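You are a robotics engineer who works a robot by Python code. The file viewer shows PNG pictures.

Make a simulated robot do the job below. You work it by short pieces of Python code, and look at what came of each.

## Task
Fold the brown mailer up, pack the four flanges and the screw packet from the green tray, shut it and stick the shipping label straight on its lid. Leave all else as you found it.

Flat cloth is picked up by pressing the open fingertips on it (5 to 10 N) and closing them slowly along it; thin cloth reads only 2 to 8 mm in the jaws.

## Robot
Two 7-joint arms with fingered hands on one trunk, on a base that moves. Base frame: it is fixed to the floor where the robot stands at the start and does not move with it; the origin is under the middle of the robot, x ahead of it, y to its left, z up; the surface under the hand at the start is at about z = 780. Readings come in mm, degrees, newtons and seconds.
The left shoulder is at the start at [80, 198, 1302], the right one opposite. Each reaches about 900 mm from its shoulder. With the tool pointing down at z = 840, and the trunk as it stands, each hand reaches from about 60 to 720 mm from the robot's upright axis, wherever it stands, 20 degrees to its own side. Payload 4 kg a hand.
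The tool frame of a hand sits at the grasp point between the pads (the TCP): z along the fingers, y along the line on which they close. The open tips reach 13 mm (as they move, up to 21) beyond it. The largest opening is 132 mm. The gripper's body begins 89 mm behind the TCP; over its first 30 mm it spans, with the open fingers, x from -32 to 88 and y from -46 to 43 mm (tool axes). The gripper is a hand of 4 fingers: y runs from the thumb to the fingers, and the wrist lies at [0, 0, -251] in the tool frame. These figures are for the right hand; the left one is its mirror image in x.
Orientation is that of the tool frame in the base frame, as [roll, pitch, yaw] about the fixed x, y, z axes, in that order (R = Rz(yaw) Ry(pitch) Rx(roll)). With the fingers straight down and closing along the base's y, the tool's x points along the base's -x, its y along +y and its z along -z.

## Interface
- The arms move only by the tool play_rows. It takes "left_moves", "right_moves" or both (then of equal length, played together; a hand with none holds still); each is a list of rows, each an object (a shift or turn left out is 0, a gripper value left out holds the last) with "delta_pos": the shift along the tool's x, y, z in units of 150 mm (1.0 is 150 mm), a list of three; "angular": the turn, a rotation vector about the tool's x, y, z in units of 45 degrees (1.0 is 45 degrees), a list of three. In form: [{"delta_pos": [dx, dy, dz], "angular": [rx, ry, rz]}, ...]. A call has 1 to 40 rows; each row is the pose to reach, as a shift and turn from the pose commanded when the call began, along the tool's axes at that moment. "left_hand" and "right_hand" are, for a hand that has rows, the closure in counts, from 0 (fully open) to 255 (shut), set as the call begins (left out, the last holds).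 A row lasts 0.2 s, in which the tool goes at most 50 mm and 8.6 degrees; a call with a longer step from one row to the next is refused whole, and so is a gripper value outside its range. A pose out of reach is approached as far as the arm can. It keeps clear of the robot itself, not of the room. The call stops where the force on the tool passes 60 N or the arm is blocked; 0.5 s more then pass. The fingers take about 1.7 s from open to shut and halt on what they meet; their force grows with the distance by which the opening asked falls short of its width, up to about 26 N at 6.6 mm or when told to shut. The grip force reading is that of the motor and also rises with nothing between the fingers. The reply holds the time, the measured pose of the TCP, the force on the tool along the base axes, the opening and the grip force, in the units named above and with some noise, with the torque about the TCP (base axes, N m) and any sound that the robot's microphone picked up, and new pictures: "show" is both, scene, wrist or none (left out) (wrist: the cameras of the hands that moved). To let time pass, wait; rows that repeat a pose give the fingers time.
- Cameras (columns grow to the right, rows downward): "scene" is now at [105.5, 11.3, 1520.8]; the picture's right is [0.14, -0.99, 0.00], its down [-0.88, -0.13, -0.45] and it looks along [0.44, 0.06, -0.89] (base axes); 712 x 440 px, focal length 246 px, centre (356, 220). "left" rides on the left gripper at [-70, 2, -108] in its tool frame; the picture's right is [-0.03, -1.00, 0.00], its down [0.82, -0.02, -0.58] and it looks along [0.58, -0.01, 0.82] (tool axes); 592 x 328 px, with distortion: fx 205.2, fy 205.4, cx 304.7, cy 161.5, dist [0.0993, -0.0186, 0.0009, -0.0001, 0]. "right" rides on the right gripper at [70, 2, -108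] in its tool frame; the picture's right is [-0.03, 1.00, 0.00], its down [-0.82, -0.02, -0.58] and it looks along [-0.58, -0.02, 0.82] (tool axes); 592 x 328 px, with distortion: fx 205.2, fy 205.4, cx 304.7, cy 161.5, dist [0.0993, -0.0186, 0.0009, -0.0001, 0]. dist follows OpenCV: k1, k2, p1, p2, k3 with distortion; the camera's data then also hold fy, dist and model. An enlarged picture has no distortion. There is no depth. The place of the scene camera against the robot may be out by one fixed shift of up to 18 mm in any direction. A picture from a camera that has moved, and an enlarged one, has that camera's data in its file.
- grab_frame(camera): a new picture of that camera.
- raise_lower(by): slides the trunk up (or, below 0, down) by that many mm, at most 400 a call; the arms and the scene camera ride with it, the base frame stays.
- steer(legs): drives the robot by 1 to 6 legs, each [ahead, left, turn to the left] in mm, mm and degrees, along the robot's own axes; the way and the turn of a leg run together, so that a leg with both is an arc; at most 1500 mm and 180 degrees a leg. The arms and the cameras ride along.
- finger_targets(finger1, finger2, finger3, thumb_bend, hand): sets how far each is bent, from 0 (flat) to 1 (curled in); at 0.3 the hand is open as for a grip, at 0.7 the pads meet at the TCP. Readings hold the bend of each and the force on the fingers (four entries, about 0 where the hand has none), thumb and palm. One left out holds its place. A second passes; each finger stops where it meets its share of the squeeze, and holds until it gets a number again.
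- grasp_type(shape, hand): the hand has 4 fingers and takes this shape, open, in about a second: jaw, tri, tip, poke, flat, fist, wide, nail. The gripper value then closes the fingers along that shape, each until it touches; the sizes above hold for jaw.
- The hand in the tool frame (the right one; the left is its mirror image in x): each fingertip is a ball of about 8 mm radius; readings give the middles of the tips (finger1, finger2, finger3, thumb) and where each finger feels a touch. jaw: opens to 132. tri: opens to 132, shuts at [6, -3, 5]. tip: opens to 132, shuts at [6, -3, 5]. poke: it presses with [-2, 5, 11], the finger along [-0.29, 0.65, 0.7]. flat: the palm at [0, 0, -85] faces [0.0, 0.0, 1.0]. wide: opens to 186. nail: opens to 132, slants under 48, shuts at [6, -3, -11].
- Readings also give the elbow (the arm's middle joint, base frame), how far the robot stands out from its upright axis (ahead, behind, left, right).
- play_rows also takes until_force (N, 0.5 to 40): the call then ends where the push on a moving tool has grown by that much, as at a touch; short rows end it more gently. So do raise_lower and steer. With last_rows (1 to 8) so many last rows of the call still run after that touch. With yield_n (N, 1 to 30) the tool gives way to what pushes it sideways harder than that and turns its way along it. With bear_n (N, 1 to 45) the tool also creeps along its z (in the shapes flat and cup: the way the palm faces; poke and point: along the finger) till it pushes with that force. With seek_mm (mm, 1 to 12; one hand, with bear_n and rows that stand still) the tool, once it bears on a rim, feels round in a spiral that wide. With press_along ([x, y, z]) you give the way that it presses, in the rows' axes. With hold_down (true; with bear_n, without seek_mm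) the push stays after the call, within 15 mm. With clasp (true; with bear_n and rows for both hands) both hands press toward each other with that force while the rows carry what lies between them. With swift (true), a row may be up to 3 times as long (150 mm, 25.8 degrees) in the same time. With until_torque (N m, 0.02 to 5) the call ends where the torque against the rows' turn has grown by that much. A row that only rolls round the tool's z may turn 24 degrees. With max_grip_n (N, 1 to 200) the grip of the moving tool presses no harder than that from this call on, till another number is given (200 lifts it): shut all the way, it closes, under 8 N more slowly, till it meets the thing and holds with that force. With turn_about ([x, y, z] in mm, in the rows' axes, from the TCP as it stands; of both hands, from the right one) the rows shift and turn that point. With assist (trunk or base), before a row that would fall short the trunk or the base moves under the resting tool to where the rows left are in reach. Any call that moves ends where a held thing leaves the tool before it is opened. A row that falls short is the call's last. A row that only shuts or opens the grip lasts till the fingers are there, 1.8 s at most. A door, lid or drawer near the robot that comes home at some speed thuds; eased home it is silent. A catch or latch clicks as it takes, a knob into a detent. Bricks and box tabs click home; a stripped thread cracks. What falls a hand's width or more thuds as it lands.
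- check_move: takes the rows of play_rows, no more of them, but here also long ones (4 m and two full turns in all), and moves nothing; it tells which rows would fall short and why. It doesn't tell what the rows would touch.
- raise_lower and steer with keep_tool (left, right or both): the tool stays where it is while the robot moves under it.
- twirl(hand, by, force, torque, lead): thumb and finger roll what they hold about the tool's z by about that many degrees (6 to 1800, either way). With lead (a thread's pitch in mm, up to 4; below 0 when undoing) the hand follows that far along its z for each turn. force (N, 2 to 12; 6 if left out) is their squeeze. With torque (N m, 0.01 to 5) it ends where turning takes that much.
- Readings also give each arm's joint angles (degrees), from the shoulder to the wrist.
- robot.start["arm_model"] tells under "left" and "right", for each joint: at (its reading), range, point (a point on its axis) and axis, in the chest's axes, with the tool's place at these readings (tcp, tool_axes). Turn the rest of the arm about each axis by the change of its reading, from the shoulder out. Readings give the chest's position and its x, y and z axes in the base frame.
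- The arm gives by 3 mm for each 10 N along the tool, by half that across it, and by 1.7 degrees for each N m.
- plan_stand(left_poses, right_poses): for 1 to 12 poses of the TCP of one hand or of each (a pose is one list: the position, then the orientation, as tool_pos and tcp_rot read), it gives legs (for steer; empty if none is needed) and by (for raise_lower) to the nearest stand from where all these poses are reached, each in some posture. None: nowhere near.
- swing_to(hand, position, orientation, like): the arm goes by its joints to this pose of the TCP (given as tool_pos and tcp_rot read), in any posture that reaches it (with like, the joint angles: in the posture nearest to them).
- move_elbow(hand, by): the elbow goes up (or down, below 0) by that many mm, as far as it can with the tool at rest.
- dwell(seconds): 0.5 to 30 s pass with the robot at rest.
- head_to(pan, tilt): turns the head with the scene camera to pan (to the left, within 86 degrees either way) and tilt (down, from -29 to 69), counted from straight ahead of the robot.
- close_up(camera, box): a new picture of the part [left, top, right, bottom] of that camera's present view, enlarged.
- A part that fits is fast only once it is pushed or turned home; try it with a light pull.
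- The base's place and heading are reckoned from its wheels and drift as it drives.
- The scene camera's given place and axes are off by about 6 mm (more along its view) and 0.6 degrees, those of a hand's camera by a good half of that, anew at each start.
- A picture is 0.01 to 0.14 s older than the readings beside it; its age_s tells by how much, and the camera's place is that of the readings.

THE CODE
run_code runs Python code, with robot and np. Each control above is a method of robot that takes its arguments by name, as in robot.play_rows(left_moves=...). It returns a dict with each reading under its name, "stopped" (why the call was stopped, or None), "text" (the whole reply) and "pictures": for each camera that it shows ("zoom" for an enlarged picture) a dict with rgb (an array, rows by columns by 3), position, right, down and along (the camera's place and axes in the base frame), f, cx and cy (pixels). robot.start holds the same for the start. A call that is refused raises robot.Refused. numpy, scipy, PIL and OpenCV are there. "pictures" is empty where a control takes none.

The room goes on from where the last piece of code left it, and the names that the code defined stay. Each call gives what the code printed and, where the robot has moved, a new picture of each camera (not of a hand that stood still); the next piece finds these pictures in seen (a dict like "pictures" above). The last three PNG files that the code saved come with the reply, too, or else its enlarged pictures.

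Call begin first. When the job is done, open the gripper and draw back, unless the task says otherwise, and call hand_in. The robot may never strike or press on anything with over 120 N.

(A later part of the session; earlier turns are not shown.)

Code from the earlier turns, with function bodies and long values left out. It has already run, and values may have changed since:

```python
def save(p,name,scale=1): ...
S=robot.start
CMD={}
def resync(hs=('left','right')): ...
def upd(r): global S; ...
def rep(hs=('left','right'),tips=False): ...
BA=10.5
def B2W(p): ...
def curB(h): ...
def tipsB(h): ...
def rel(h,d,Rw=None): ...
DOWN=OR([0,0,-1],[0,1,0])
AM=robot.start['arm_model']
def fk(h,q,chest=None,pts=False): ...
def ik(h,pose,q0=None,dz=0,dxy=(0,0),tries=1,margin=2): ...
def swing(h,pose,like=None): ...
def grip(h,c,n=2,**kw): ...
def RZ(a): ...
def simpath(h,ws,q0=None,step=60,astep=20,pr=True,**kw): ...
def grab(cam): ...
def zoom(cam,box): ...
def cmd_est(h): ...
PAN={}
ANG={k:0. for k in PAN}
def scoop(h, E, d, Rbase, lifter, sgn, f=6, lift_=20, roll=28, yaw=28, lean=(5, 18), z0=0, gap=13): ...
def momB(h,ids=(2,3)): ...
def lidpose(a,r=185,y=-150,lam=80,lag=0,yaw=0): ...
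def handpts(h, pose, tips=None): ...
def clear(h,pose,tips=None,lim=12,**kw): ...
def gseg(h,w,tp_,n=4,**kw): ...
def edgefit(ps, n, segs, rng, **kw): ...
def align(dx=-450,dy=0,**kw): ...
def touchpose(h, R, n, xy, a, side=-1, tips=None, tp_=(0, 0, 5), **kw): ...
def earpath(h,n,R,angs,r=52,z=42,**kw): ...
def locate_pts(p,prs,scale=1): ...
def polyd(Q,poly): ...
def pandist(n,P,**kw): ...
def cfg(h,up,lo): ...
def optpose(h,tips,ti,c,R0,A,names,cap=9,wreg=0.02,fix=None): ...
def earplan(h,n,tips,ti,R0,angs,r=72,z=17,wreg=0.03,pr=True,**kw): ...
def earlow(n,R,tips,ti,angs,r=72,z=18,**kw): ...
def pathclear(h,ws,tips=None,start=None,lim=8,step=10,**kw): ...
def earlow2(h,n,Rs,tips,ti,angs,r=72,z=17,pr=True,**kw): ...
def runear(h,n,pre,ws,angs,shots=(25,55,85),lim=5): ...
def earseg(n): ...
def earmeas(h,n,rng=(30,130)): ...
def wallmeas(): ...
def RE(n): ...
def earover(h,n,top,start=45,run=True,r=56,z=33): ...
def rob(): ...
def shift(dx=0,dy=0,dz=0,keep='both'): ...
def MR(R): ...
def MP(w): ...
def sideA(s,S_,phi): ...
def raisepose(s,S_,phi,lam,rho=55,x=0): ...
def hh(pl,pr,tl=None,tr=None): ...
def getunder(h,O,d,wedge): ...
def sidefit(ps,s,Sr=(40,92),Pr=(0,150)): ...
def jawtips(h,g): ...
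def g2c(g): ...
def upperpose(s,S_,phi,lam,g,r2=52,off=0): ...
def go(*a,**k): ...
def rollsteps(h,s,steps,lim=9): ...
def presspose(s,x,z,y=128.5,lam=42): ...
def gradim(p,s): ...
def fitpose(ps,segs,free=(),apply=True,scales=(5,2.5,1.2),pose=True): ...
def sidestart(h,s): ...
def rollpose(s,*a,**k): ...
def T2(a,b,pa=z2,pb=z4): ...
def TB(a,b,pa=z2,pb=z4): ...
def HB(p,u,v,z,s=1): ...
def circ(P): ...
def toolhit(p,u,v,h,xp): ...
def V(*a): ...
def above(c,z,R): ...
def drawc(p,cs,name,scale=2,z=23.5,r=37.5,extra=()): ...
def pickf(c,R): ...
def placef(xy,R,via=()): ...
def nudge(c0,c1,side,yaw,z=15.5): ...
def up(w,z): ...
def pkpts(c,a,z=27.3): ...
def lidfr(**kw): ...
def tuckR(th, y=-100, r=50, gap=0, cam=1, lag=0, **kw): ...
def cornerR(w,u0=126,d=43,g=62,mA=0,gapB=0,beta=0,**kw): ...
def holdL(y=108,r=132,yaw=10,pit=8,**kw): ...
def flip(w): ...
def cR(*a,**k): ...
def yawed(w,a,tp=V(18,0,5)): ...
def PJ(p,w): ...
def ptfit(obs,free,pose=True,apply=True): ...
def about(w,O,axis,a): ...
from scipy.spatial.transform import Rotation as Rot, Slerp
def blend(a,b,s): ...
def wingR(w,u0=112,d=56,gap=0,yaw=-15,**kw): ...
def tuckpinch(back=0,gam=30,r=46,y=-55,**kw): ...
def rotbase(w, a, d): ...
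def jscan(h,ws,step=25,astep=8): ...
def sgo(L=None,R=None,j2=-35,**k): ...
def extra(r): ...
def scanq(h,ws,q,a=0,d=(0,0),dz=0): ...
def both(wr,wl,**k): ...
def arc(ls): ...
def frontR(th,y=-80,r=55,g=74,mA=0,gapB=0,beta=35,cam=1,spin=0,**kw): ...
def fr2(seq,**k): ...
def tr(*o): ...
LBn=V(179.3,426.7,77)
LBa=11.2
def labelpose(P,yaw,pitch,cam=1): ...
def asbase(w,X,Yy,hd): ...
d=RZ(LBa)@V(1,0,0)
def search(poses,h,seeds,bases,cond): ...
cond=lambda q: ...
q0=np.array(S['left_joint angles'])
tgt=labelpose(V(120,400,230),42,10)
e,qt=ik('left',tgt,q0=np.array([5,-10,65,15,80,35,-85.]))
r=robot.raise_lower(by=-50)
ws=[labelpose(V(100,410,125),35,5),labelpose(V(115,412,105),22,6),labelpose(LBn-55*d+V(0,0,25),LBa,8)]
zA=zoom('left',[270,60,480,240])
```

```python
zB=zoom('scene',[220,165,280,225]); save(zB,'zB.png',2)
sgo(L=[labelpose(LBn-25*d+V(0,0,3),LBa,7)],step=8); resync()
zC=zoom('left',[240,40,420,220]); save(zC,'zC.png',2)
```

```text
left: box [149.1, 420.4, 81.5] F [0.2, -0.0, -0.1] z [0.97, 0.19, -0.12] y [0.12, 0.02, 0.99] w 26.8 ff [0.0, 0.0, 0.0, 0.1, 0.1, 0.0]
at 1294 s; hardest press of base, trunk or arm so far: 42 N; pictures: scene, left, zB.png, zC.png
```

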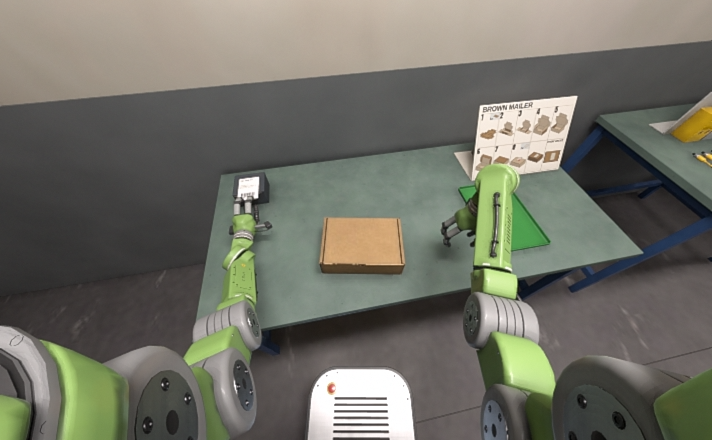

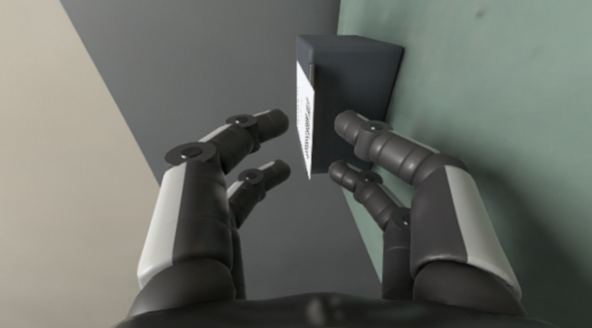

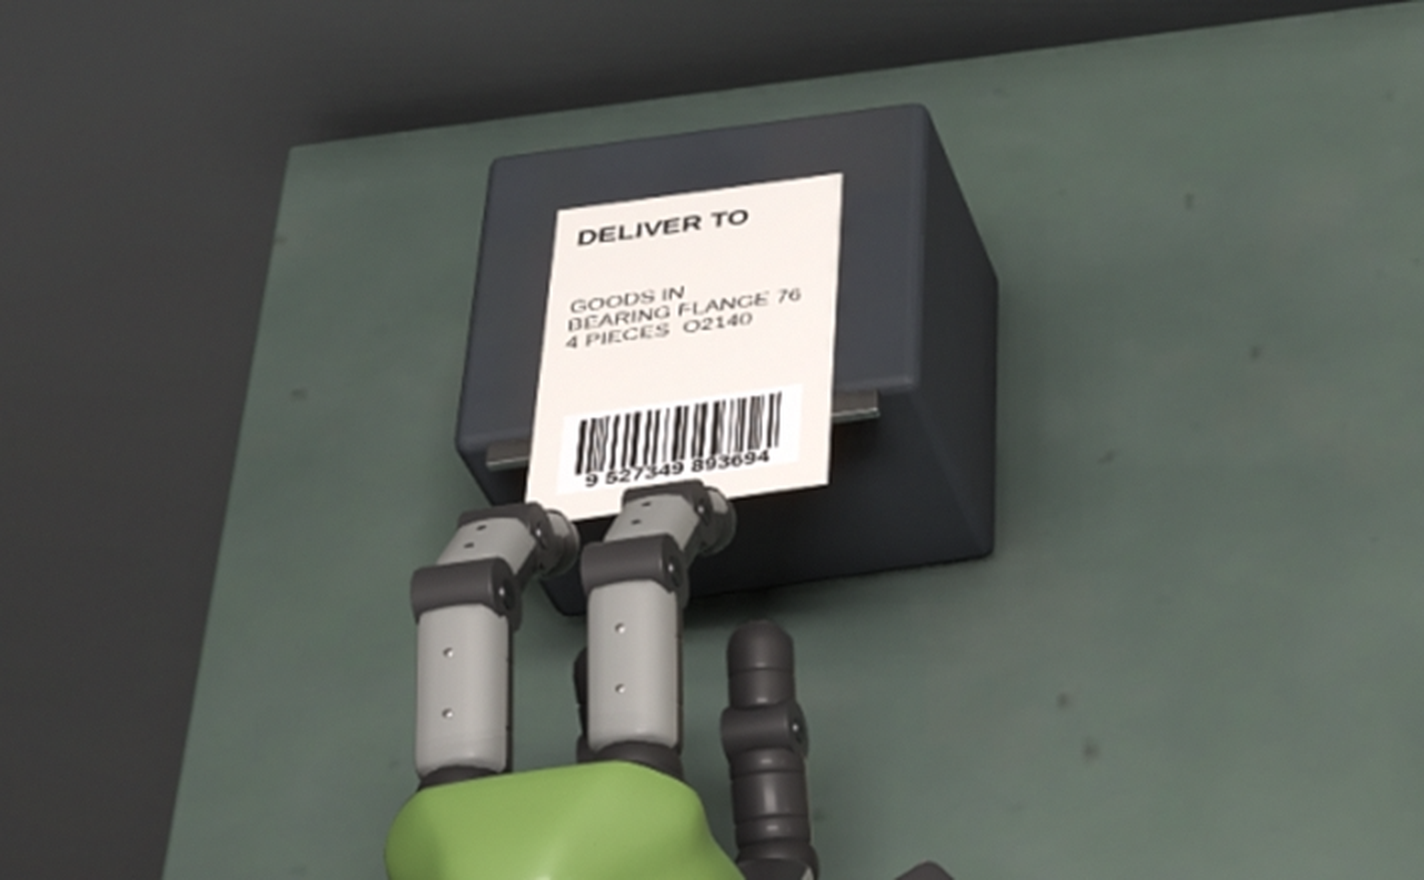

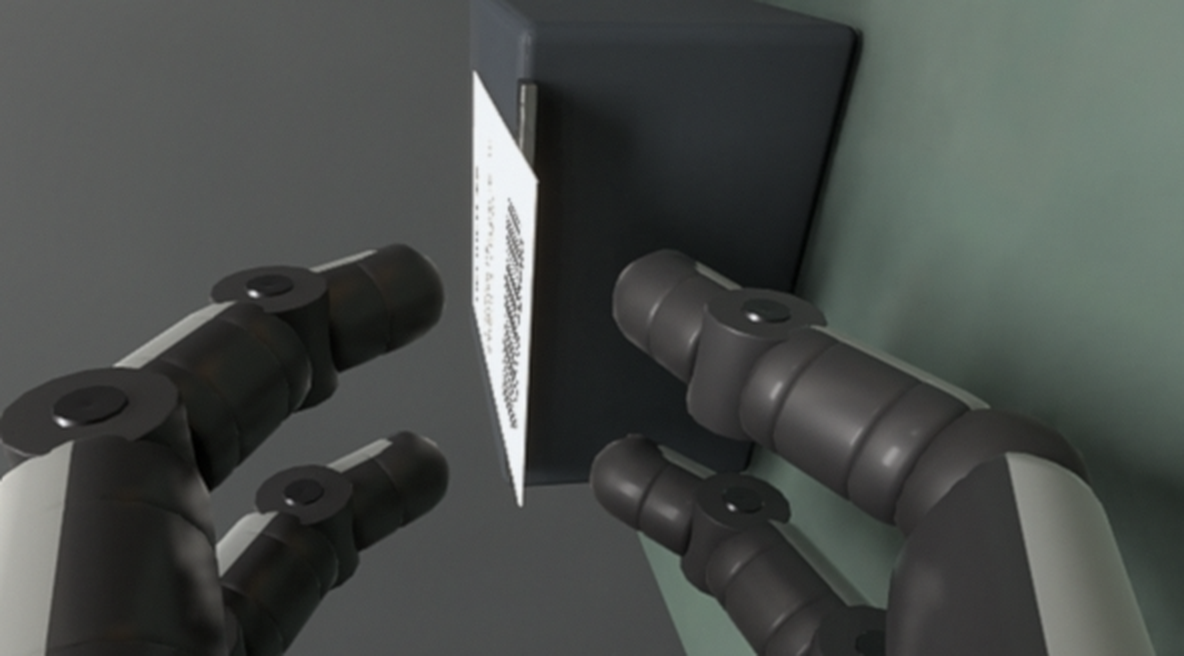

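```python
NR=tr((zA,2,(450,63)),(zC,2,(538,182)),(zB,2,(828,484))); NL=tr((zA,2,(421,358)),(zC,2,(521,507))); 
print(NR,NL, tr((zA,2,(450,63)),(zC,2,(538,182))))
FR=tr((zC,2,(474,70)),(zB,2,(843,173))); FLf=tr((zA,2,(355,203)),(zC,2,(472,305)),(zB,2,(558,211))); print(FR,FLf)
print('bar',tr((zC,2,(521,82)),(zB,2,(879,413))))
print([HB(zB,u,v,77,2).round(1) for u,v in [(828,484),(843,173),(558,211),(525,500)]])
```

```text
(array([183.4, 395.4,  76. ]), array([0.9, 0.5, 0.9])) (array([170.4, 471.7,  75.4]), array([0.2, 0.2])) (array([191.2, 399.7,  74.1]), array([0.1, 0.1]))
(array([295.5, 418. ,  75.8]), array([0.5, 0.5])) (array([279.4, 493.3,  76.2]), array([1.8, 0.4, 1.4]))
bar (array([208.1, 387.5,  75.7]), array([0.4, 0.4]))
[array([182.7, 393.9,  77. ]), array([294.4, 416.8,  77. ]), array([279.3, 491.6,  77. ]), array([176.7, 470.7,  77. ])]
at 1294 s; hardest press of base, trunk or arm so far: 42 N; pictures: none, as the robot has not moved
```

```python
LBn=V(176,433,76); LBa=11.4; d=RZ(LBa)@V(1,0,0); resync()
sgo(L=[labelpose(LBn-12*d+V(0,0,1),LBa,5)],step=5,quiet=True); resync()
r=sgo(L=[labelpose(LBn+11*d,LBa,5)],step=4,until_force=2.5); resync()
print(labelpose(LBn+11*d,LBa,5)[0], tipsB('left').mean(0), LBn+11*d, S['left_joint angles'])
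err=(LBn+11*d)-tipsB('left').mean(0)
if np.linalg.norm(err)>0.8: sgo(L=[rel('left',err)],step=2,hold=1); print(tipsB('left').mean(0))
zC=zoom('left',[240,70,400,250]); save(zC,'zC.png',2)
```

```text
left: box [181.4, 435.1, 76.9] F [0.1, -0.1, 0.4] z [0.98, 0.2, -0.09] y [0.08, 0.02, 1.0] w 26.8 ff [0.0, 0.0, 0.0, 0.0, 0.1, 0.0]
[181.9 434.2  76.4] [186.3 436.1  76.1] [186.8 435.2  76. ] [25.1, 33.6, -0.5, 21.2, -36.1, 39.2, 10.7]
left: box [181.7, 434.0, 78.5] F [0.1, 0.4, 1.1] z [0.98, 0.2, -0.09] y [0.08, 0.02, 1.0] w 26.8 ff [0.0, 0.1, 0.0, 0.0, 0.0, 0.1]
[186.6 435.   77.7]
at 1299 s; hardest press of base, trunk or arm so far: 42 N; pictures: scene, left, zC.png
```

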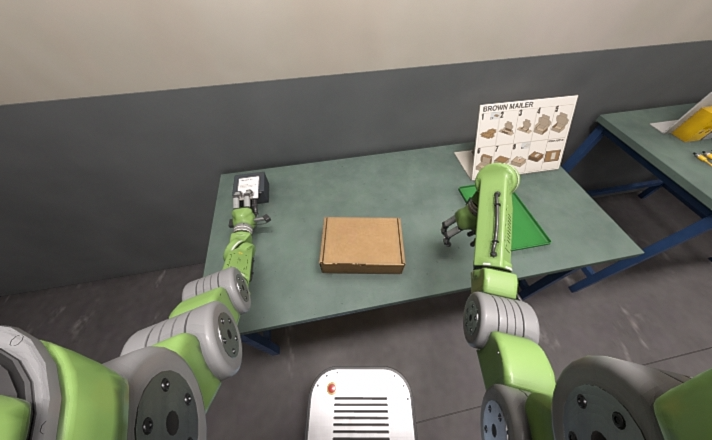

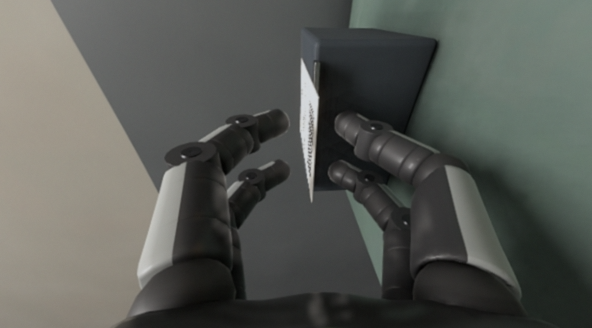

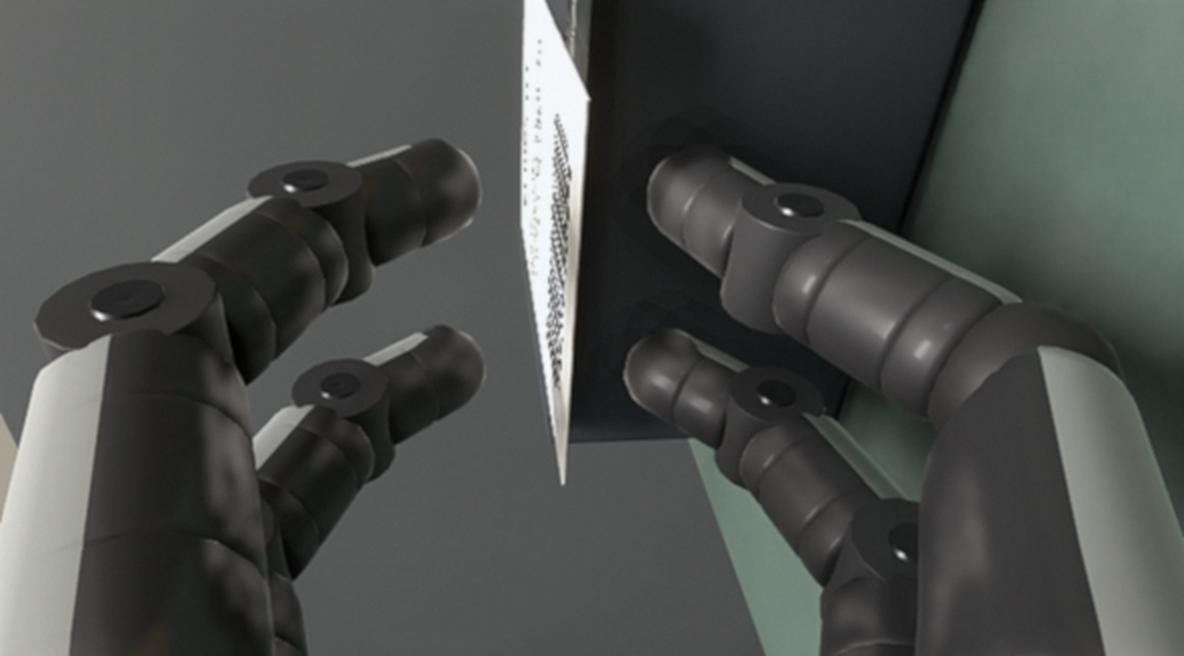

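```python
resync(); sgo(L=[rel('left',V(0,0,-1.2))],hold=1)
grip('left',255,n=5,max_grip_n=12); rep(('left',),tips=True); print(S.get('left_touch'))
zC=zoom('left',[240,40,400,250]); save(zC,'zC.png',2); zB=zoom('scene',[220,165,280,225]); save(zB,'zB.png',1)
```

```text
left: box [181.7, 433.4, 77.0] F [0.3, 0.4, -0.4] z [0.98, 0.2, -0.09] y [0.08, 0.02, 1.0] w 26.8 ff [0.1, 0.0, 0.0, 0.0, 0.0, 0.0]
left: box [181.8, 433.3, 77.2] F [-0.5, 0.0, 0.7] z [0.98, 0.2, -0.09] y [0.08, 0.02, 1.0] w 0.1 ff [9.5, 10.0, 10.4, 0.0, 9.0, 0.0]
   tips [[190.3, 416.3, 81.6], [183.7, 452.4, 83.8], [182.2, 451.8, 73.1], [188.5, 415.8, 71.6]] J [24.9, 34.0, -1.1, 21.0, -35.7, 39.5, 10.2] elb [-269.3, 289.7, 307.8]
[[-18.4, 0.3, 4.9], [18.9, 1.8, 5.1], [18.4, 1.0, 4.9], [-18.6, 0.5, 3.1]]
at 1302 s; hardest press of base, trunk or arm so far: 42 N; pictures: scene, left, zC.png, zB.png
```

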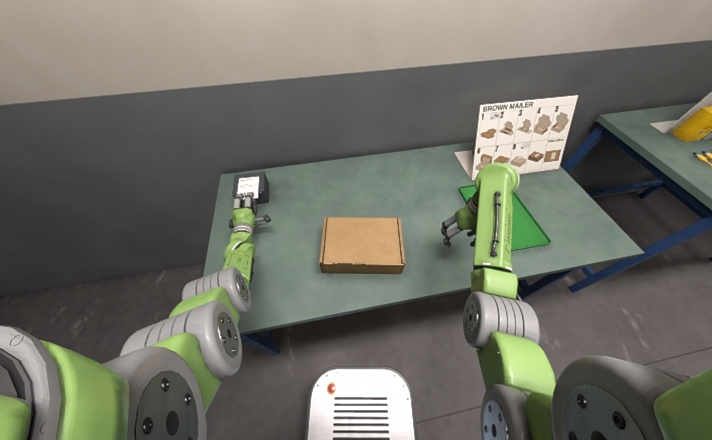

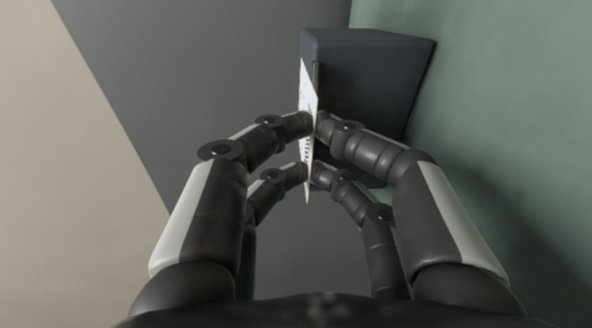

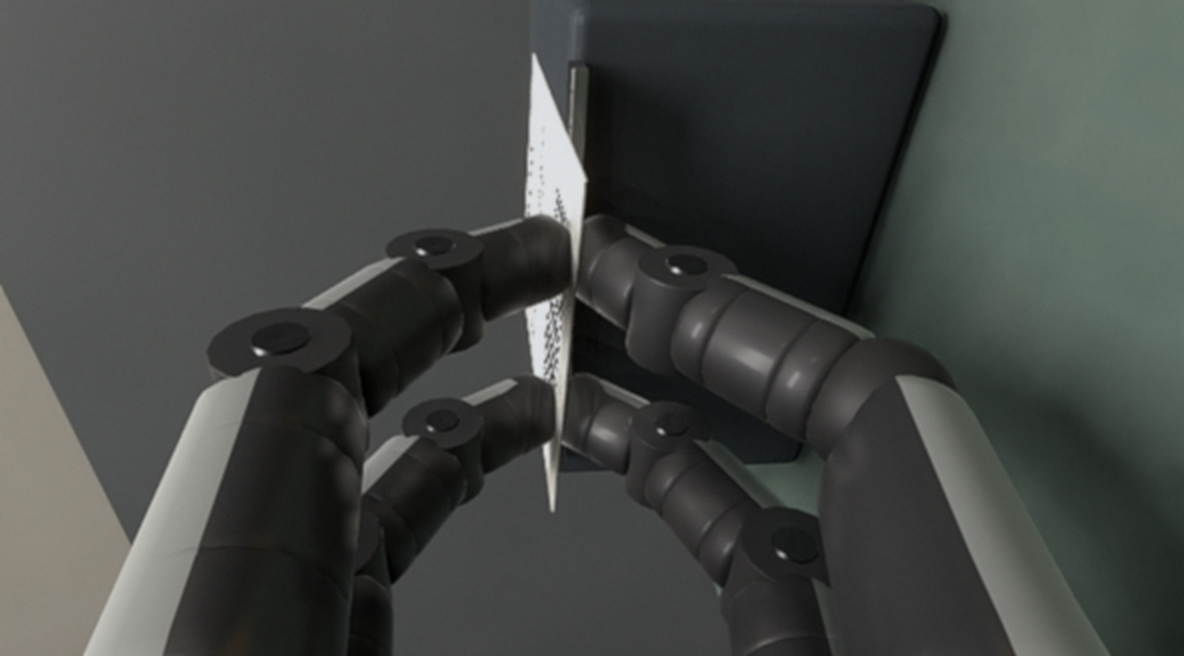

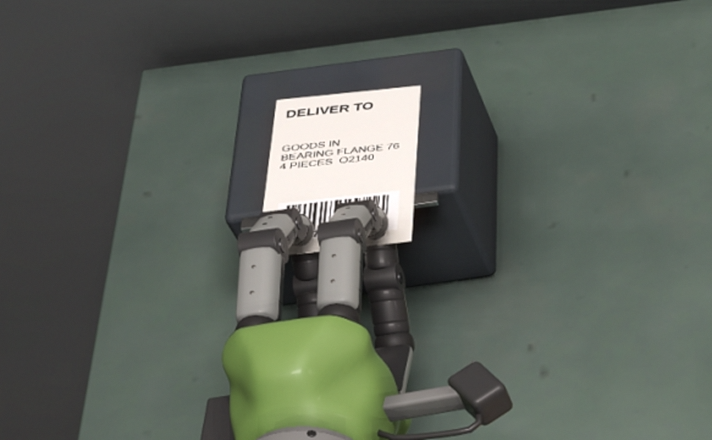

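```python
resync(); P0=tipsB('left').mean(0)
r=sgo(L=[labelpose(P0+V(0,0,6),LBa,6),labelpose(P0+V(0,0,14),LBa,7)],step=2,until_force=4); print(r.get('heard'))
zC=zoom('left',[240,20,400,250]); save(zC,'zC.png',2); zB=zoom('scene',[220,165,280,225]); save(zB,'zB.png',1)
```

```text
left: box [179.8, 433.5, 92.0] F [0.1, 0.2, 0.2] z [0.97, 0.19, -0.12] y [0.12, 0.02, 0.99] w 0.1 ff [9.4, 10.1, 10.3, 0.0, 9.1, 0.1]
None
at 1304 s; hardest press of base, trunk or arm so far: 42 N; pictures: scene, left, zC.png, zB.png
```

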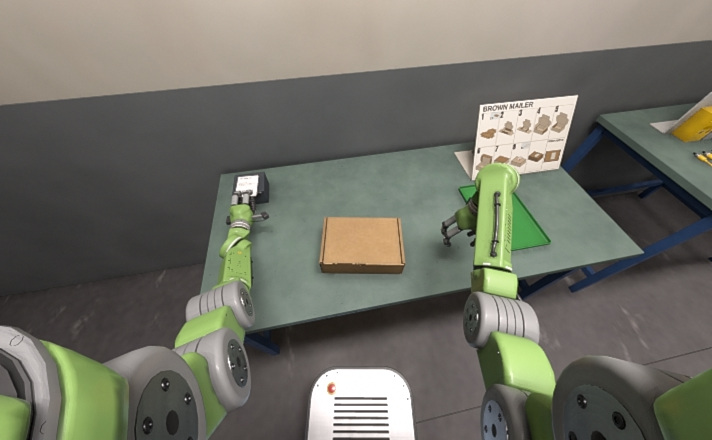

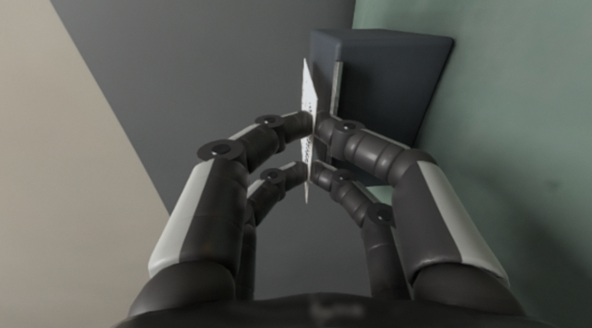

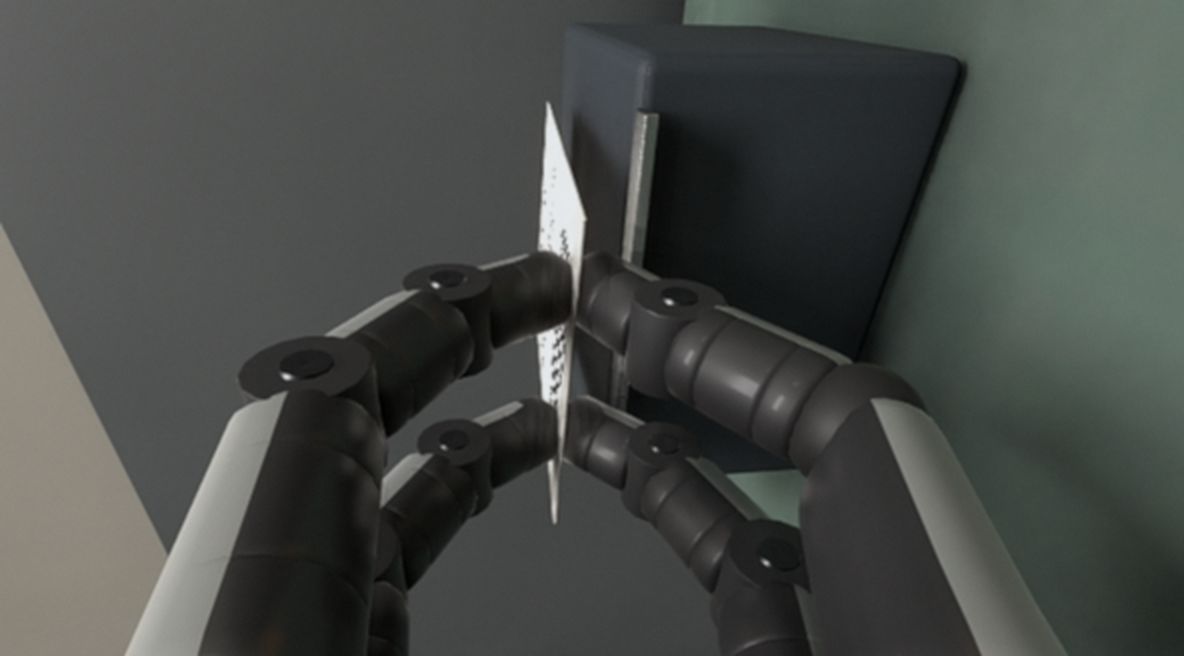

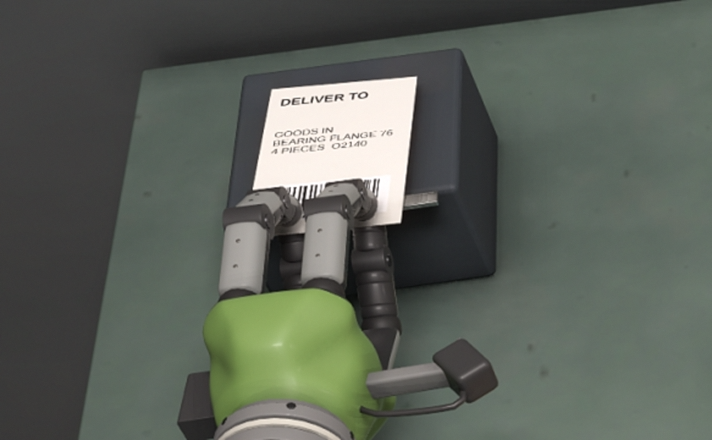

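```python
import inspect
rep(tips=True); print(rob()); print(S['left_joint angles'],S['right_joint angles'])
print(AM['left']['range'])
ps=grab('scene'); save(ps,'s.png',2)
pl=grab('left'); save(pl,'l.png',2)
print(ANG)
```

```text
left: box [179.8, 433.5, 92.0] F [0.1, 0.2, 0.2] z [0.97, 0.19, -0.12] y [0.12, 0.02, 0.99] w 0.1 ff [9.4, 10.1, 10.3, 0.0, 9.1, 0.1]
   tips [[188.4, 416.4, 96.1], [182.1, 452.6, 98.6], [180.2, 452.0, 87.9], [186.2, 416.0, 86.2]] J [25.2, 20.7, 15.8, 25.9, -43.6, 29.1, 24.1] elb [-296.6, 275.4, 298.5]
right: box [-20.2, -300.4, 130.6] F [-0.2, 0.9, 0.0] z [-0.0, -0.0, -1.0] y [-0.0, 1.0, -0.0] w 57.5 ff [0.0, 0.0, 0.0, 0.0, 0.0, 0.0]
   tips [[-38.2, -264.3, 125.8], [-2.4, -264.1, 123.9], [-2.6, -336.8, 125.1], [-38.2, -337.0, 125.7]] J [13.3, -2.3, 53.7, 56.2, 51.9, -137.5, -50.8] elb [-314.4, -233.2, 323.2]
([-542.6, -4.7], np.float64(0.5), 1349)
[25.2, 20.7, 15.8, 25.9, -43.6, 29.1, 24.1] [13.3, -2.3, 53.7, 56.2, 51.9, -137.5, -50.8]
[[-107.0, 107.0], [-66.0, 124.0], [-26.0, 95.0], [2.0, 147.0], [-164.0, 164.0], [-164.0, 164.0], [-172.0, 172.0]]
{'floor': 0.0, 'F': 85.5, 'B': np.float64(91.1472153830446), 'lid': 89, 'tuck': 90, 'eBL': 90, 'eFL': 90, 'SL': 90, 'TL': 90, 'IL': 90, 'wL': 89, 'eBR': 90, 'eFR': 90, 'SR': 90, 'TR': 90, 'IR': 90, 'wR': 89}
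at 1304 s; hardest press of base, trunk or arm so far: 42 N; pictures: s.png, l.png
```

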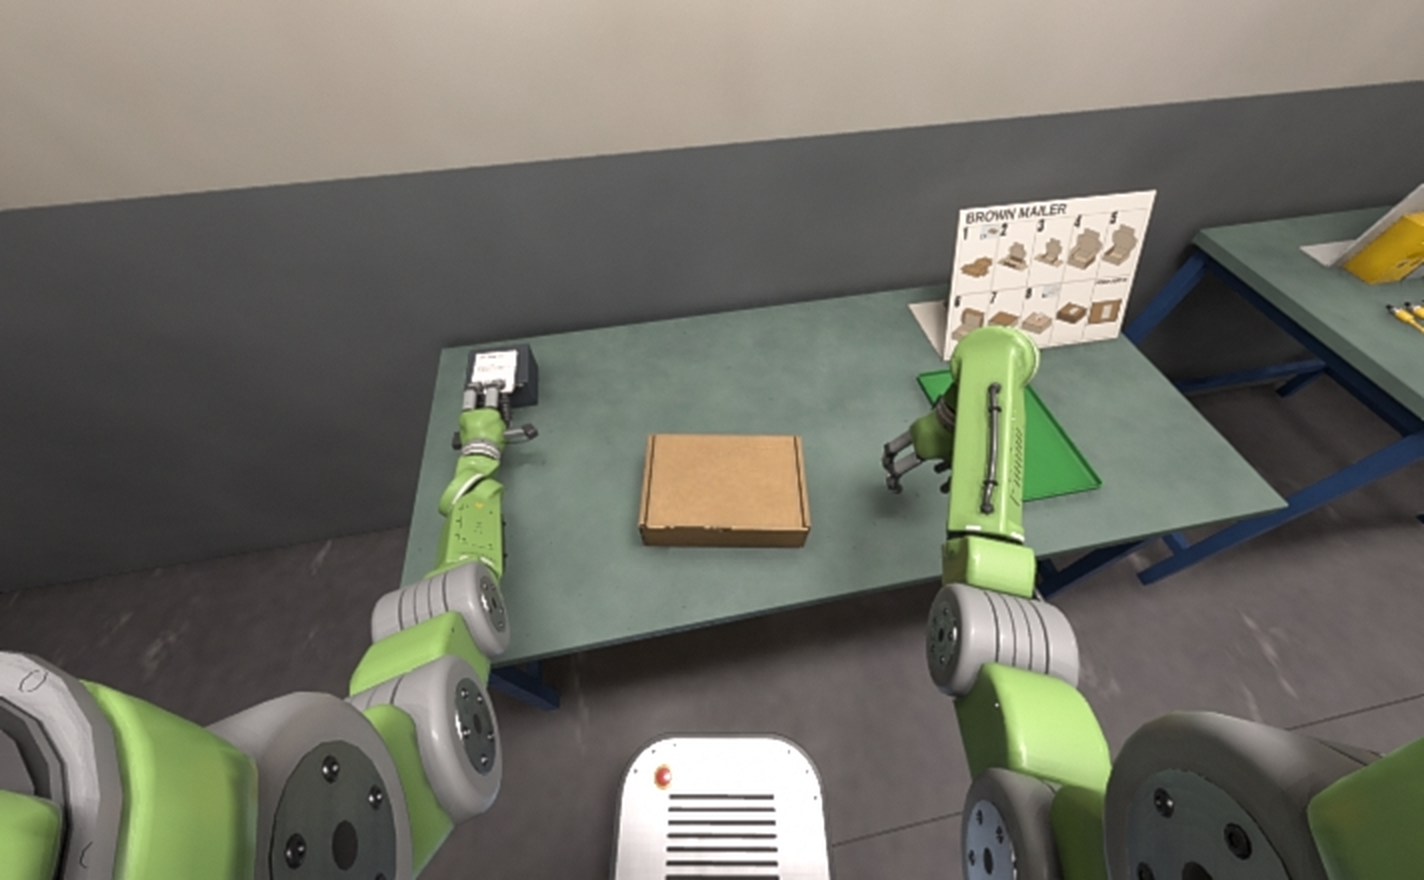

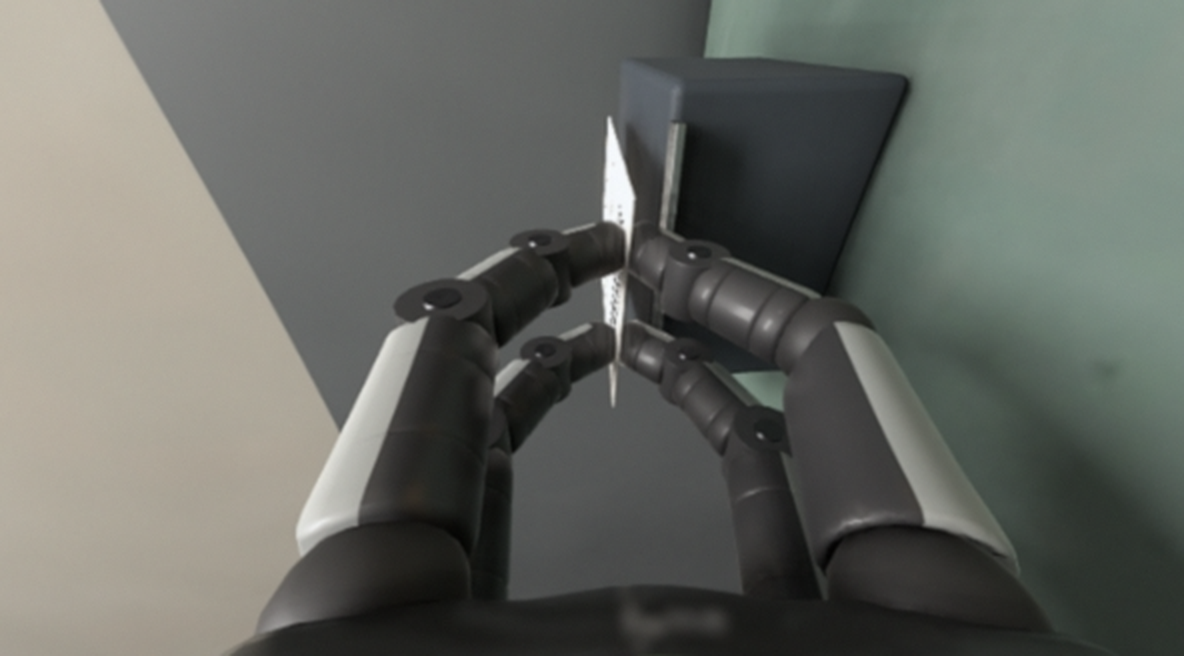

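```python
def tracepath(h,ws,step=20,astep=5,q=None,a=None,show=3):
    q=np.array(S[h+'_joint angles'] if q is None else q,float); a=curB(h) if a is None else a; k=0
    for b in ws:
        n=int(max(1,np.ceil(np.linalg.norm(b[0]-a[0])/step),np.ceil(np.degrees(Rot.from_matrix(a[1].T@b[1]).magnitude())/astep)))
        mx=0
        for i in range(1,n+1):
            e,q2=ik(h,blend(a,b,i/n),q0=q); mx=max(mx,np.abs(q2-q).max()); q=q2
            if i%show==0 or i==n: print('  ',i,n,round(e,1),q.round(0).astype(int).tolist(),'maxstep',round(mx))
        a=b
    return q
ws=[labelpose(V(170,432,125),11.4,7),labelpose(V(120,440,140),40,5),labelpose(V(60,400,200),40,10),labelpose(V(0,200,220),30,20),labelpose(V(-40,-20,200),10,20),labelpose(V(-40,-20,160),0,20)]
tracepath('left',ws)
```

```text
2 2 0.0 [26, 6, 35, 27, -53, 23, 38] maxstep 10
   3 6 0.0 [19, -3, 43, 30, 21, 17, -28] maxstep 32
   6 6 0.0 [12, -6, 58, 13, 47, 39, -60] maxstep 32
   3 5 0.0 [9, -26, 83, 11, 60, 37, -71] maxstep 9
   5 5 0.0 [7, -39, 93, 19, 72, 37, -83] maxstep 9
   3 11 0.0 [0, -48, 93, 33, 84, 42, -97] maxstep 5
   6 11 0.0 [-9, -55, 93, 43, 90, 49, -107] maxstep 5
   9 11 0.0 [-18, -59, 93, 50, 93, 58, -114] maxstep 5
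   11 11 0.0 [-25, -60, 93, 53, 94, 64, -117] maxstep 5
   3 12 0.0 [-33, -59, 92, 53, 92, 68, -116] maxstep 3
   6 12 0.0 [-41, -57, 91, 51, 90, 71, -116] maxstep 3
   9 12 0.0 [-48, -53, 90, 48, 89, 74, -115] maxstep 3
   12 12 0.0 [-54, -47, 88, 44, 89, 75, -115] maxstep 3
   3 3 0.0 [-50, -52, 84, 47, 92, 56, -108] maxstep 6
at 1304 s; hardest press of base, trunk or arm so far: 42 N; pictures: none, as the robot has not moved
```

```python
sgo(L=[labelpose(V(175,432.5,112),11.4,6),labelpose(V(150,428,128),14,6)],step=10,astep=3,hold=1)
rep(['left'],True)
z=zoom('scene',(200,150,300,250)); save(z,'z.png')
```

```text
left: box [144.4, 427.7, 127.2] F [-0.7, -0.6, 0.2] z [0.97, 0.24, -0.1] y [0.1, 0.02, 0.99] w 0.1 ff [9.5, 10.4, 10.6, 0.1, 9.2, 0.0]
left: box [144.4, 427.7, 127.2] F [-0.7, -0.6, 0.2] z [0.97, 0.24, -0.1] y [0.1, 0.02, 0.99] w 0.1 ff [9.5, 10.4, 10.6, 0.1, 9.2, 0.0]
   tips [[154.3, 411.8, 131.9], [145.7, 446.8, 133.7], [144.0, 446.1, 123.1], [151.7, 410.4, 121.6]] J [25.0, -1.0, 37.1, 35.3, -49.1, 19.7, 36.6] elb [-351.7, 249.6, 285.5]
at 1306 s; hardest press of base, trunk or arm so far: 42 N; pictures: scene, left, z.png
```

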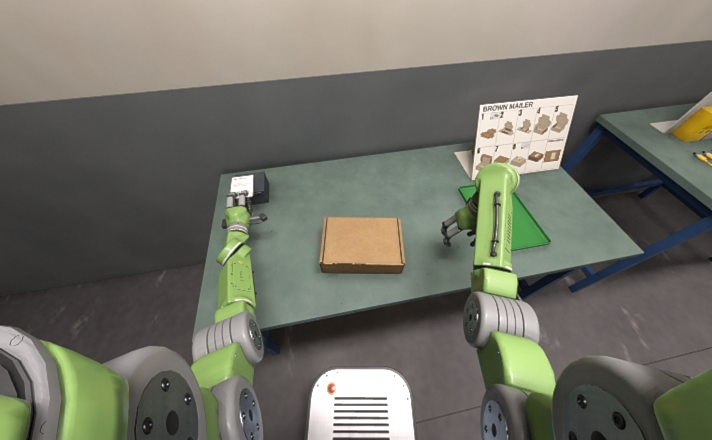

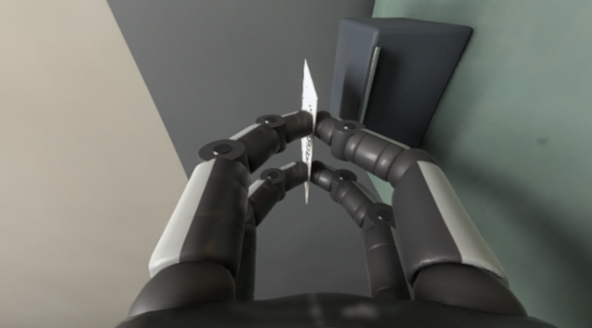

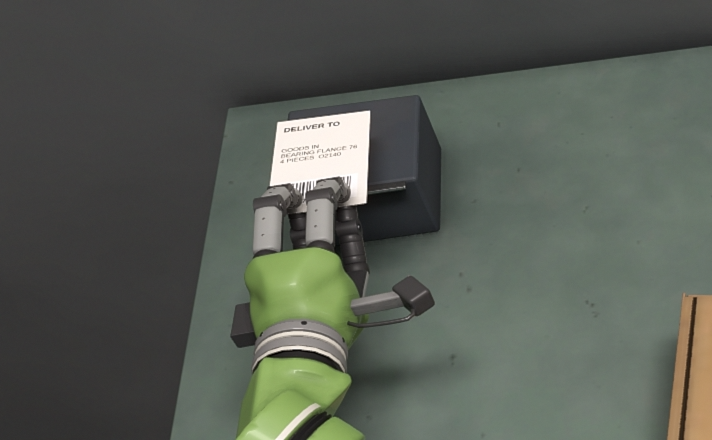

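```python
c20,s20=np.cos(np.radians(20)),np.sin(np.radians(20))
Pp=V(57-103*c20,-20.6,81+103*s20); wLp=labelpose(Pp,0,20)
wRp=(V(27,-20,92),DOWN)
def best(h,w,X,Y,hd,dz,seeds):
    out=[]
    for sd in seeds:
        e,q=ik(h,asbase(w,X,Y,hd),q0=sd,dz=dz)
        if e<0.5: out.append(q)
    return out
seedsL=[[-55,10,49,6,81,49,-89],[-30,10,20,50,80,50,-90],[-20,10,0,70,-80,-50,90],[-30,20,0,40,0,50,0],[-40,0,60,40,80,60,-90]]
import time; t0=time.time()
for hd in (-30,-15,0,10,25):
  for X in (-760,-680,-600):
    for Y in (-250,-150,-50,50):
      for dz in (-100,0,60):
        qs=best('left',wLp,X,Y,hd,dz,seedsL[:4])
        if not qs: continue
        q=max(qs,key=lambda q:min(q[1]+10,q[3],abs(q[5])))
        m=min(q[1]+10,q[3],abs(q[5]))
        if m<18: continue
        qr=best('right',wRp,X,Y,hd,dz,[S['right_joint angles'],[30,10,30,50,50,-130,-50]])
        print(hd,X,Y,dz,q.round().astype(int).tolist(),[x.round().astype(int).tolist() for x in qr[:1]])
  if time.time()-t0>200: break
```

```text
-15 -760 50 0 [-19, 12, 5, 69, -49, -44, 79] []
-15 -760 50 60 [-19, 20, -3, 57, -67, -38, 98] []
0 -760 -250 0 [5, 11, -2, 80, 19, -23, -8] []
0 -760 -50 -100 [-23, 8, 16, 79, -22, -47, 48] []
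0 -760 -50 0 [-23, 13, 8, 65, -44, -32, 65] []
0 -760 -50 60 [-23, 22, -3, 55, -71, -25, 91] []
0 -760 50 -100 [-34, 19, 12, 69, -34, -52, 65] []
0 -760 50 0 [-34, 27, 0, 54, -57, -40, 86] []
0 -760 50 60 [-34, 40, -10, 33, -85, -37, 118] []
0 -680 50 0 [-40, 11, 5, 72, -50, -50, 84] []
0 -680 50 60 [-40, 18, -2, 60, -65, -45, 100] []
10 -760 -250 -100 [-7, 13, 7, 84, 15, -41, 6] []
10 -760 -250 0 [-7, 18, -3, 71, 14, -20, -5] []
10 -760 -150 -100 [-20, 11, 14, 79, -6, -41, 28] []
10 -760 -150 0 [-20, 14, 8, 63, -27, -21, 40] []
10 -760 -50 -100 [-32, 16, 14, 71, -24, -44, 49] []
10 -760 -50 0 [-32, 22, 5, 56, -50, -29, 71] []
10 -760 -50 60 [-32, 30, 4, 32, 76, 24, -80] []
10 -760 50 -100 [-43, 28, 9, 59, -38, -48, 67] []
10 -760 50 0 [-43, 40, -5, 40, -68, -36, 97] []
10 -680 -50 60 [-37, 12, 0, 64, -64, -31, 87] []
10 -680 50 -100 [-48, 13, 14, 76, -34, -58, 68] [[-1, 48, 22, 28, 42, -122, -37]]
10 -680 50 0 [-48, 19, 3, 63, -53, -47, 86] [[-1, 60, -1, 22, 29, -97, -50]]
10 -680 50 60 [-48, 27, -5, 49, -71, -42, 106] []
10 -600 50 60 [-56, 12, -1, 67, -61, -51, 101] [[-2, 25, 26, 37, 33, -105, -45]]
25 -760 -250 -100 [-23, 25, 4, 71, 13, -35, 5] []
25 -760 -150 -100 [-35, 23, 10, 65, -9, -35, 28] []
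25 -760 -50 -100 [-46, 29, 10, 56, -29, -37, 51] []
25 -760 -50 0 [-46, 43, -7, 36, -75, -23, 93] []
25 -760 50 -100 [-55, 45, 0, 43, -47, -39, 74] [[18, 74, -7, 20, 33, -106, -50]]
25 -680 -250 -100 [-23, 8, 9, 90, 15, -42, 7] []
25 -680 -250 0 [-23, 12, -1, 77, 12, -22, -2] []
25 -680 -150 0 [-37, 9, 10, 68, -27, -23, 41] []
25 -680 -50 -100 [-49, 12, 15, 76, -24, -47, 50] [[7, 37, 34, 31, 46, -128, -26]]
25 -680 -50 0 [-49, 17, 6, 62, -48, -32, 69] [[7, 41, 18, 29, 34, -107, -38]]
25 -680 -50 60 [-49, 27, -5, 50, -76, -26, 98] [[7, 54, -1, 22, 26, -89, -46]]
25 -680 50 -100 [-60, 23, 10, 64, -36, -52, 67] [[17, 29, 41, 35, 49, -133, -33]]
25 -680 50 0 [-60, 32, -2, 48, -61, -40, 91] [[17, 31, 26, 35, 37, -113, -45]]
25 -600 -50 60 [-54, 8, 1, 69, -62, -34, 87] [[5, 16, 32, 41, 35, -109, -35]]
25 -600 50 -100 [-66, 10, 15, 80, -34, -61, 69] [[16, 3, 65, 43, 56, -143, -24]]
25 -600 50 0 [-66, 15, 4, 67, -51, -50, 86] [[16, 5, 46, 49, 44, -125, -37]]
25 -600 50 60 [-66, 22, -4, 55, -67, -45, 104] [[16, 9, 36, 47, 37, -112, -44]]
at 1306 s; hardest press of base, trunk or arm so far: 42 N; pictures: none, as the robot has not moved
```

```python
RD90=RZ(90)@DOWN
print(RD90.round(2))
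stand=(-640,0,20)
for nm,h,w,sd in [('Lp','left',wLp,[-49,17,6,62,-48,-32,69]),
                  ('Lhigh','left',labelpose(Pp+V(0,0,100),0,20),[-49,17,6,62,-48,-32,69]),
                  ('Lback','left',labelpose(Pp+V(-60,0,20),0,20),[-49,17,6,62,-48,-32,69]),
                  ('Rp','right',(V(45,-20,94),RD90),[7,41,18,29,34,-107,-128]),
                  ('Rp2','right',(V(45,-20,94),RD90),[7,41,18,29,34,-107,50]),
                  ('Rnear','right',(V(-50,-20,94),RD90),[7,41,18,29,34,-107,-128]),
                  ('Rhigh','right',(V(45,-150,200),RD90),[7,41,18,29,34,-107,-128])]:
    e,q=ik(h,asbase(w,*stand),q0=sd); print(nm,round(e,1),q.round().astype(int).tolist())
wR0=asbase((V(20,-200,200),RD90),*stand); print(wR0[0], wR0[1].round(2))
tracepath('right',[(curB('right')[0]+V(0,0,70),DOWN),wR0])
```

```text
[[-0. -1.  0.]
 [-1.  0.  0.]
 [ 0.  0. -1.]]
Lp 0.0 [-54, 11, 7, 69, -49, -43, 78]
Lhigh 0.0 [-54, 5, 19, 80, -30, -56, 61]
Lback 0.0 [-59, -1, 12, 82, -43, -52, 77]
Rp 0.0 [6, 33, 25, 35, 37, -113, -129]
Rp2 115.5 [17, 2, 72, 4, 44, -72, 170]
Rnear 0.0 [3, 4, 44, 54, 46, -128, -117]
Rhigh 0.0 [19, 24, 49, 34, 51, -136, -128]
[  12.8 -413.5  200. ] [[-0.3 -0.9  0. ]
 [-0.9  0.3  0. ]
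 [ 0.   0.  -1. ]]
   3 4 0.0 [13, -3, 65, 51, 59, -147, -43] maxstep 4
   4 4 0.0 [13, -4, 69, 49, 62, -150, -41] maxstep 4
   3 15 0.0 [16, 1, 63, 51, 63, -152, -56] maxstep 5
   6 15 0.0 [18, 6, 57, 52, 65, -153, -71] maxstep 5
   9 15 0.0 [20, 11, 50, 54, 65, -154, -87] maxstep 5
   12 15 0.0 [23, 17, 43, 56, 66, -155, -103] maxstep 5
   15 15 0.0 [25, 23, 35, 57, 65, -154, -119] maxstep 6
at 1306 s; hardest press of base, trunk or arm so far: 42 N; pictures: none, as the robot has not moved
```

```python
r=upd(robot.raise_lower(by=75)); print(r['stopped'],extra(r)); 
for h in CMD: CMD[h]=cmd_est(h)
rep(); print(rob())
stand=(-652,5,20)
wR0=asbase((V(0,-230,235),RD90),*stand)
sgo(R=[wR0])
def drive(X,Y,hd,**kw):
    rb=np.array(S['robot x, y, heading']); d=RZ(-rb[2])@(B2W([X,Y,0])-np.array([rb[0],rb[1],780]))
    r=upd(robot.steer(legs=[[float(d[0]),float(d[1]),0],[0,0,float(BA+hd-rb[2])]],**kw)); print(r['stopped'],extra(r),rob())
    for h in CMD: CMD[h]=cmd_est(h)
    return r
drive(*stand); rep(tips=True)
r=upd(robot.head_to(pan=-18,tilt=52))
```

```text
None 
left: box [145.5, 427.7, 203.5] F [0.4, -0.2, -0.1] z [0.97, 0.24, -0.1] y [0.1, 0.02, 0.99] w 0.1 ff [9.5, 10.3, 10.6, 0.1, 9.2, 0.0]
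right: box [-20.3, -300.7, 204.6] F [-0.4, 0.8, 0.5] z [-0.0, -0.0, -1.0] y [-0.0, 1.0, -0.0] w 57.5 ff [0.1, 0.0, 0.0, 0.0, 0.0, 0.0]
([-542.6, -4.7], np.float64(0.5), 1421)
right: box [-6.0, -444.2, 235.8] F [-1.0, 0.2, -0.2] z [-0.0, 0.0, -1.0] y [-0.94, 0.34, 0.0] w 57.5 ff [0.1, 0.1, 0.0, 0.0, 0.0, 0.0]
None  ([-650.5, 4.5], np.float64(19.6), 1421)
left: box [-144.7, 639.0, 201.9] F [1.4, -0.5, 0.1] z [0.83, 0.54, -0.11] y [0.09, 0.05, 0.99] w 0.1 ff [10.1, 10.3, 10.7, 0.0, 9.7, 0.0]
   tips [[-130.3, 626.9, 206.8], [-149.8, 657.5, 208.5], [-151.2, 656.3, 197.8], [-132.1, 625.2, 196.2]] J [25.1, -1.7, 38.9, 34.2, -48.9, 19.9, 36.1] elb [-553.8, 307.0, 364.0]
right: box [-0.3, -234.0, 236.0] F [0.1, -0.6, 0.4] z [-0.0, 0.0, -1.0] y [-1.0, 0.01, 0.0] w 57.5 ff [0.0, 0.0, 0.0, 0.0, 0.1, 0.0]
   tips [[-36.6, -251.6, 231.3], [-36.4, -215.7, 229.5], [36.3, -216.7, 230.4], [36.1, -252.3, 230.9]] J [28.9, 18.8, 36.9, 54.4, 55.4, -141.9, -133.2] elb [-302.1, -186.9, 420.4]
at 1315 s; hardest press of base, trunk or arm so far: 42 N; pictures: scene, right, left
```

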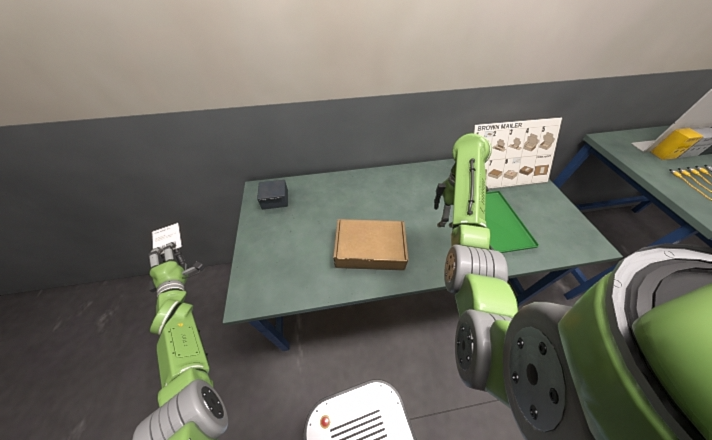

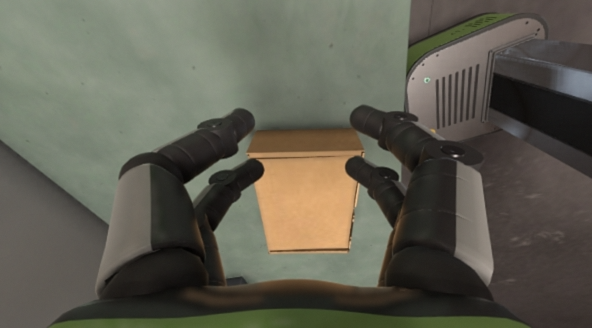

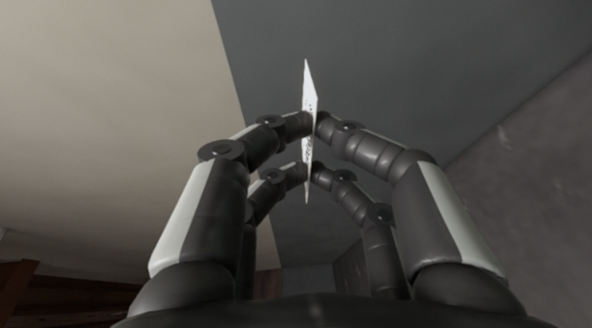

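```python
grip('right',0,n=3)
zs=zoom('scene',(315,205,425,280)); save(zs,'zs.png',2)
zr=zoom('right',(190,115,420,265)); save(zr,'zr.png',2)
print(zs['rgb'].shape,zr['rgb'].shape)
for k in PAN: 
    if k in('lid','floor','F','tuck','SL','TL','IL','SR','TR'): print(k,PAN[k][3][:,:2].tolist())
```

```text
(440, 712, 3) (328, 592, 3)
floor [[-88.5, -133.0], [88.5, -133.0], [88.5, 133.0], [-88.5, 133.0]]
F [[-88.5, -130.0], [-166.5, -130.0], [-166.5, -10.0], [-156.0, 0.0], [-166.5, 10.0], [-166.5, 130.0], [-88.5, 130.0]]
lid [[167.0, -122.0], [340.0, -122.0], [340.0, 122.0], [167.0, 122.0]]
tuck [[340.0, -117.5], [392.0, -117.5], [406.0, -112.0], [412.0, -97.0], [412.0, 97.0], [406.0, 112.0], [392.0, 117.5], [340.0, 117.5]]
SL [[-90.0, 133.0], [-90.0, 211.5], [90.0, 211.5], [90.0, 133.0]]
TL [[-86.5, 211.5], [-86.5, 218.0], [86.5, 218.0], [86.5, 211.5]]
IL [[-86.5, 218.0], [-83.5, 294.0], [-64.0, 294.0], [-63.0, 297.0], [-32.0, 297.0], [-31.0, 294.0], [31.0, 294.0], [32.0, 297.0], [63.0, 297.0], [64.0, 294.0], [83.5, 294.0], [86.5, 218.0]]
SR [[-90.0, -133.0], [-90.0, -211.5], [90.0, -211.5], [90.0, -133.0]]
TR [[-86.5, -211.5], [-86.5, -218.0], [86.5, -218.0], [86.5, -211.5]]
at 1317 s; hardest press of base, trunk or arm so far: 42 N; pictures: scene, right, zs.png, zr.png
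```

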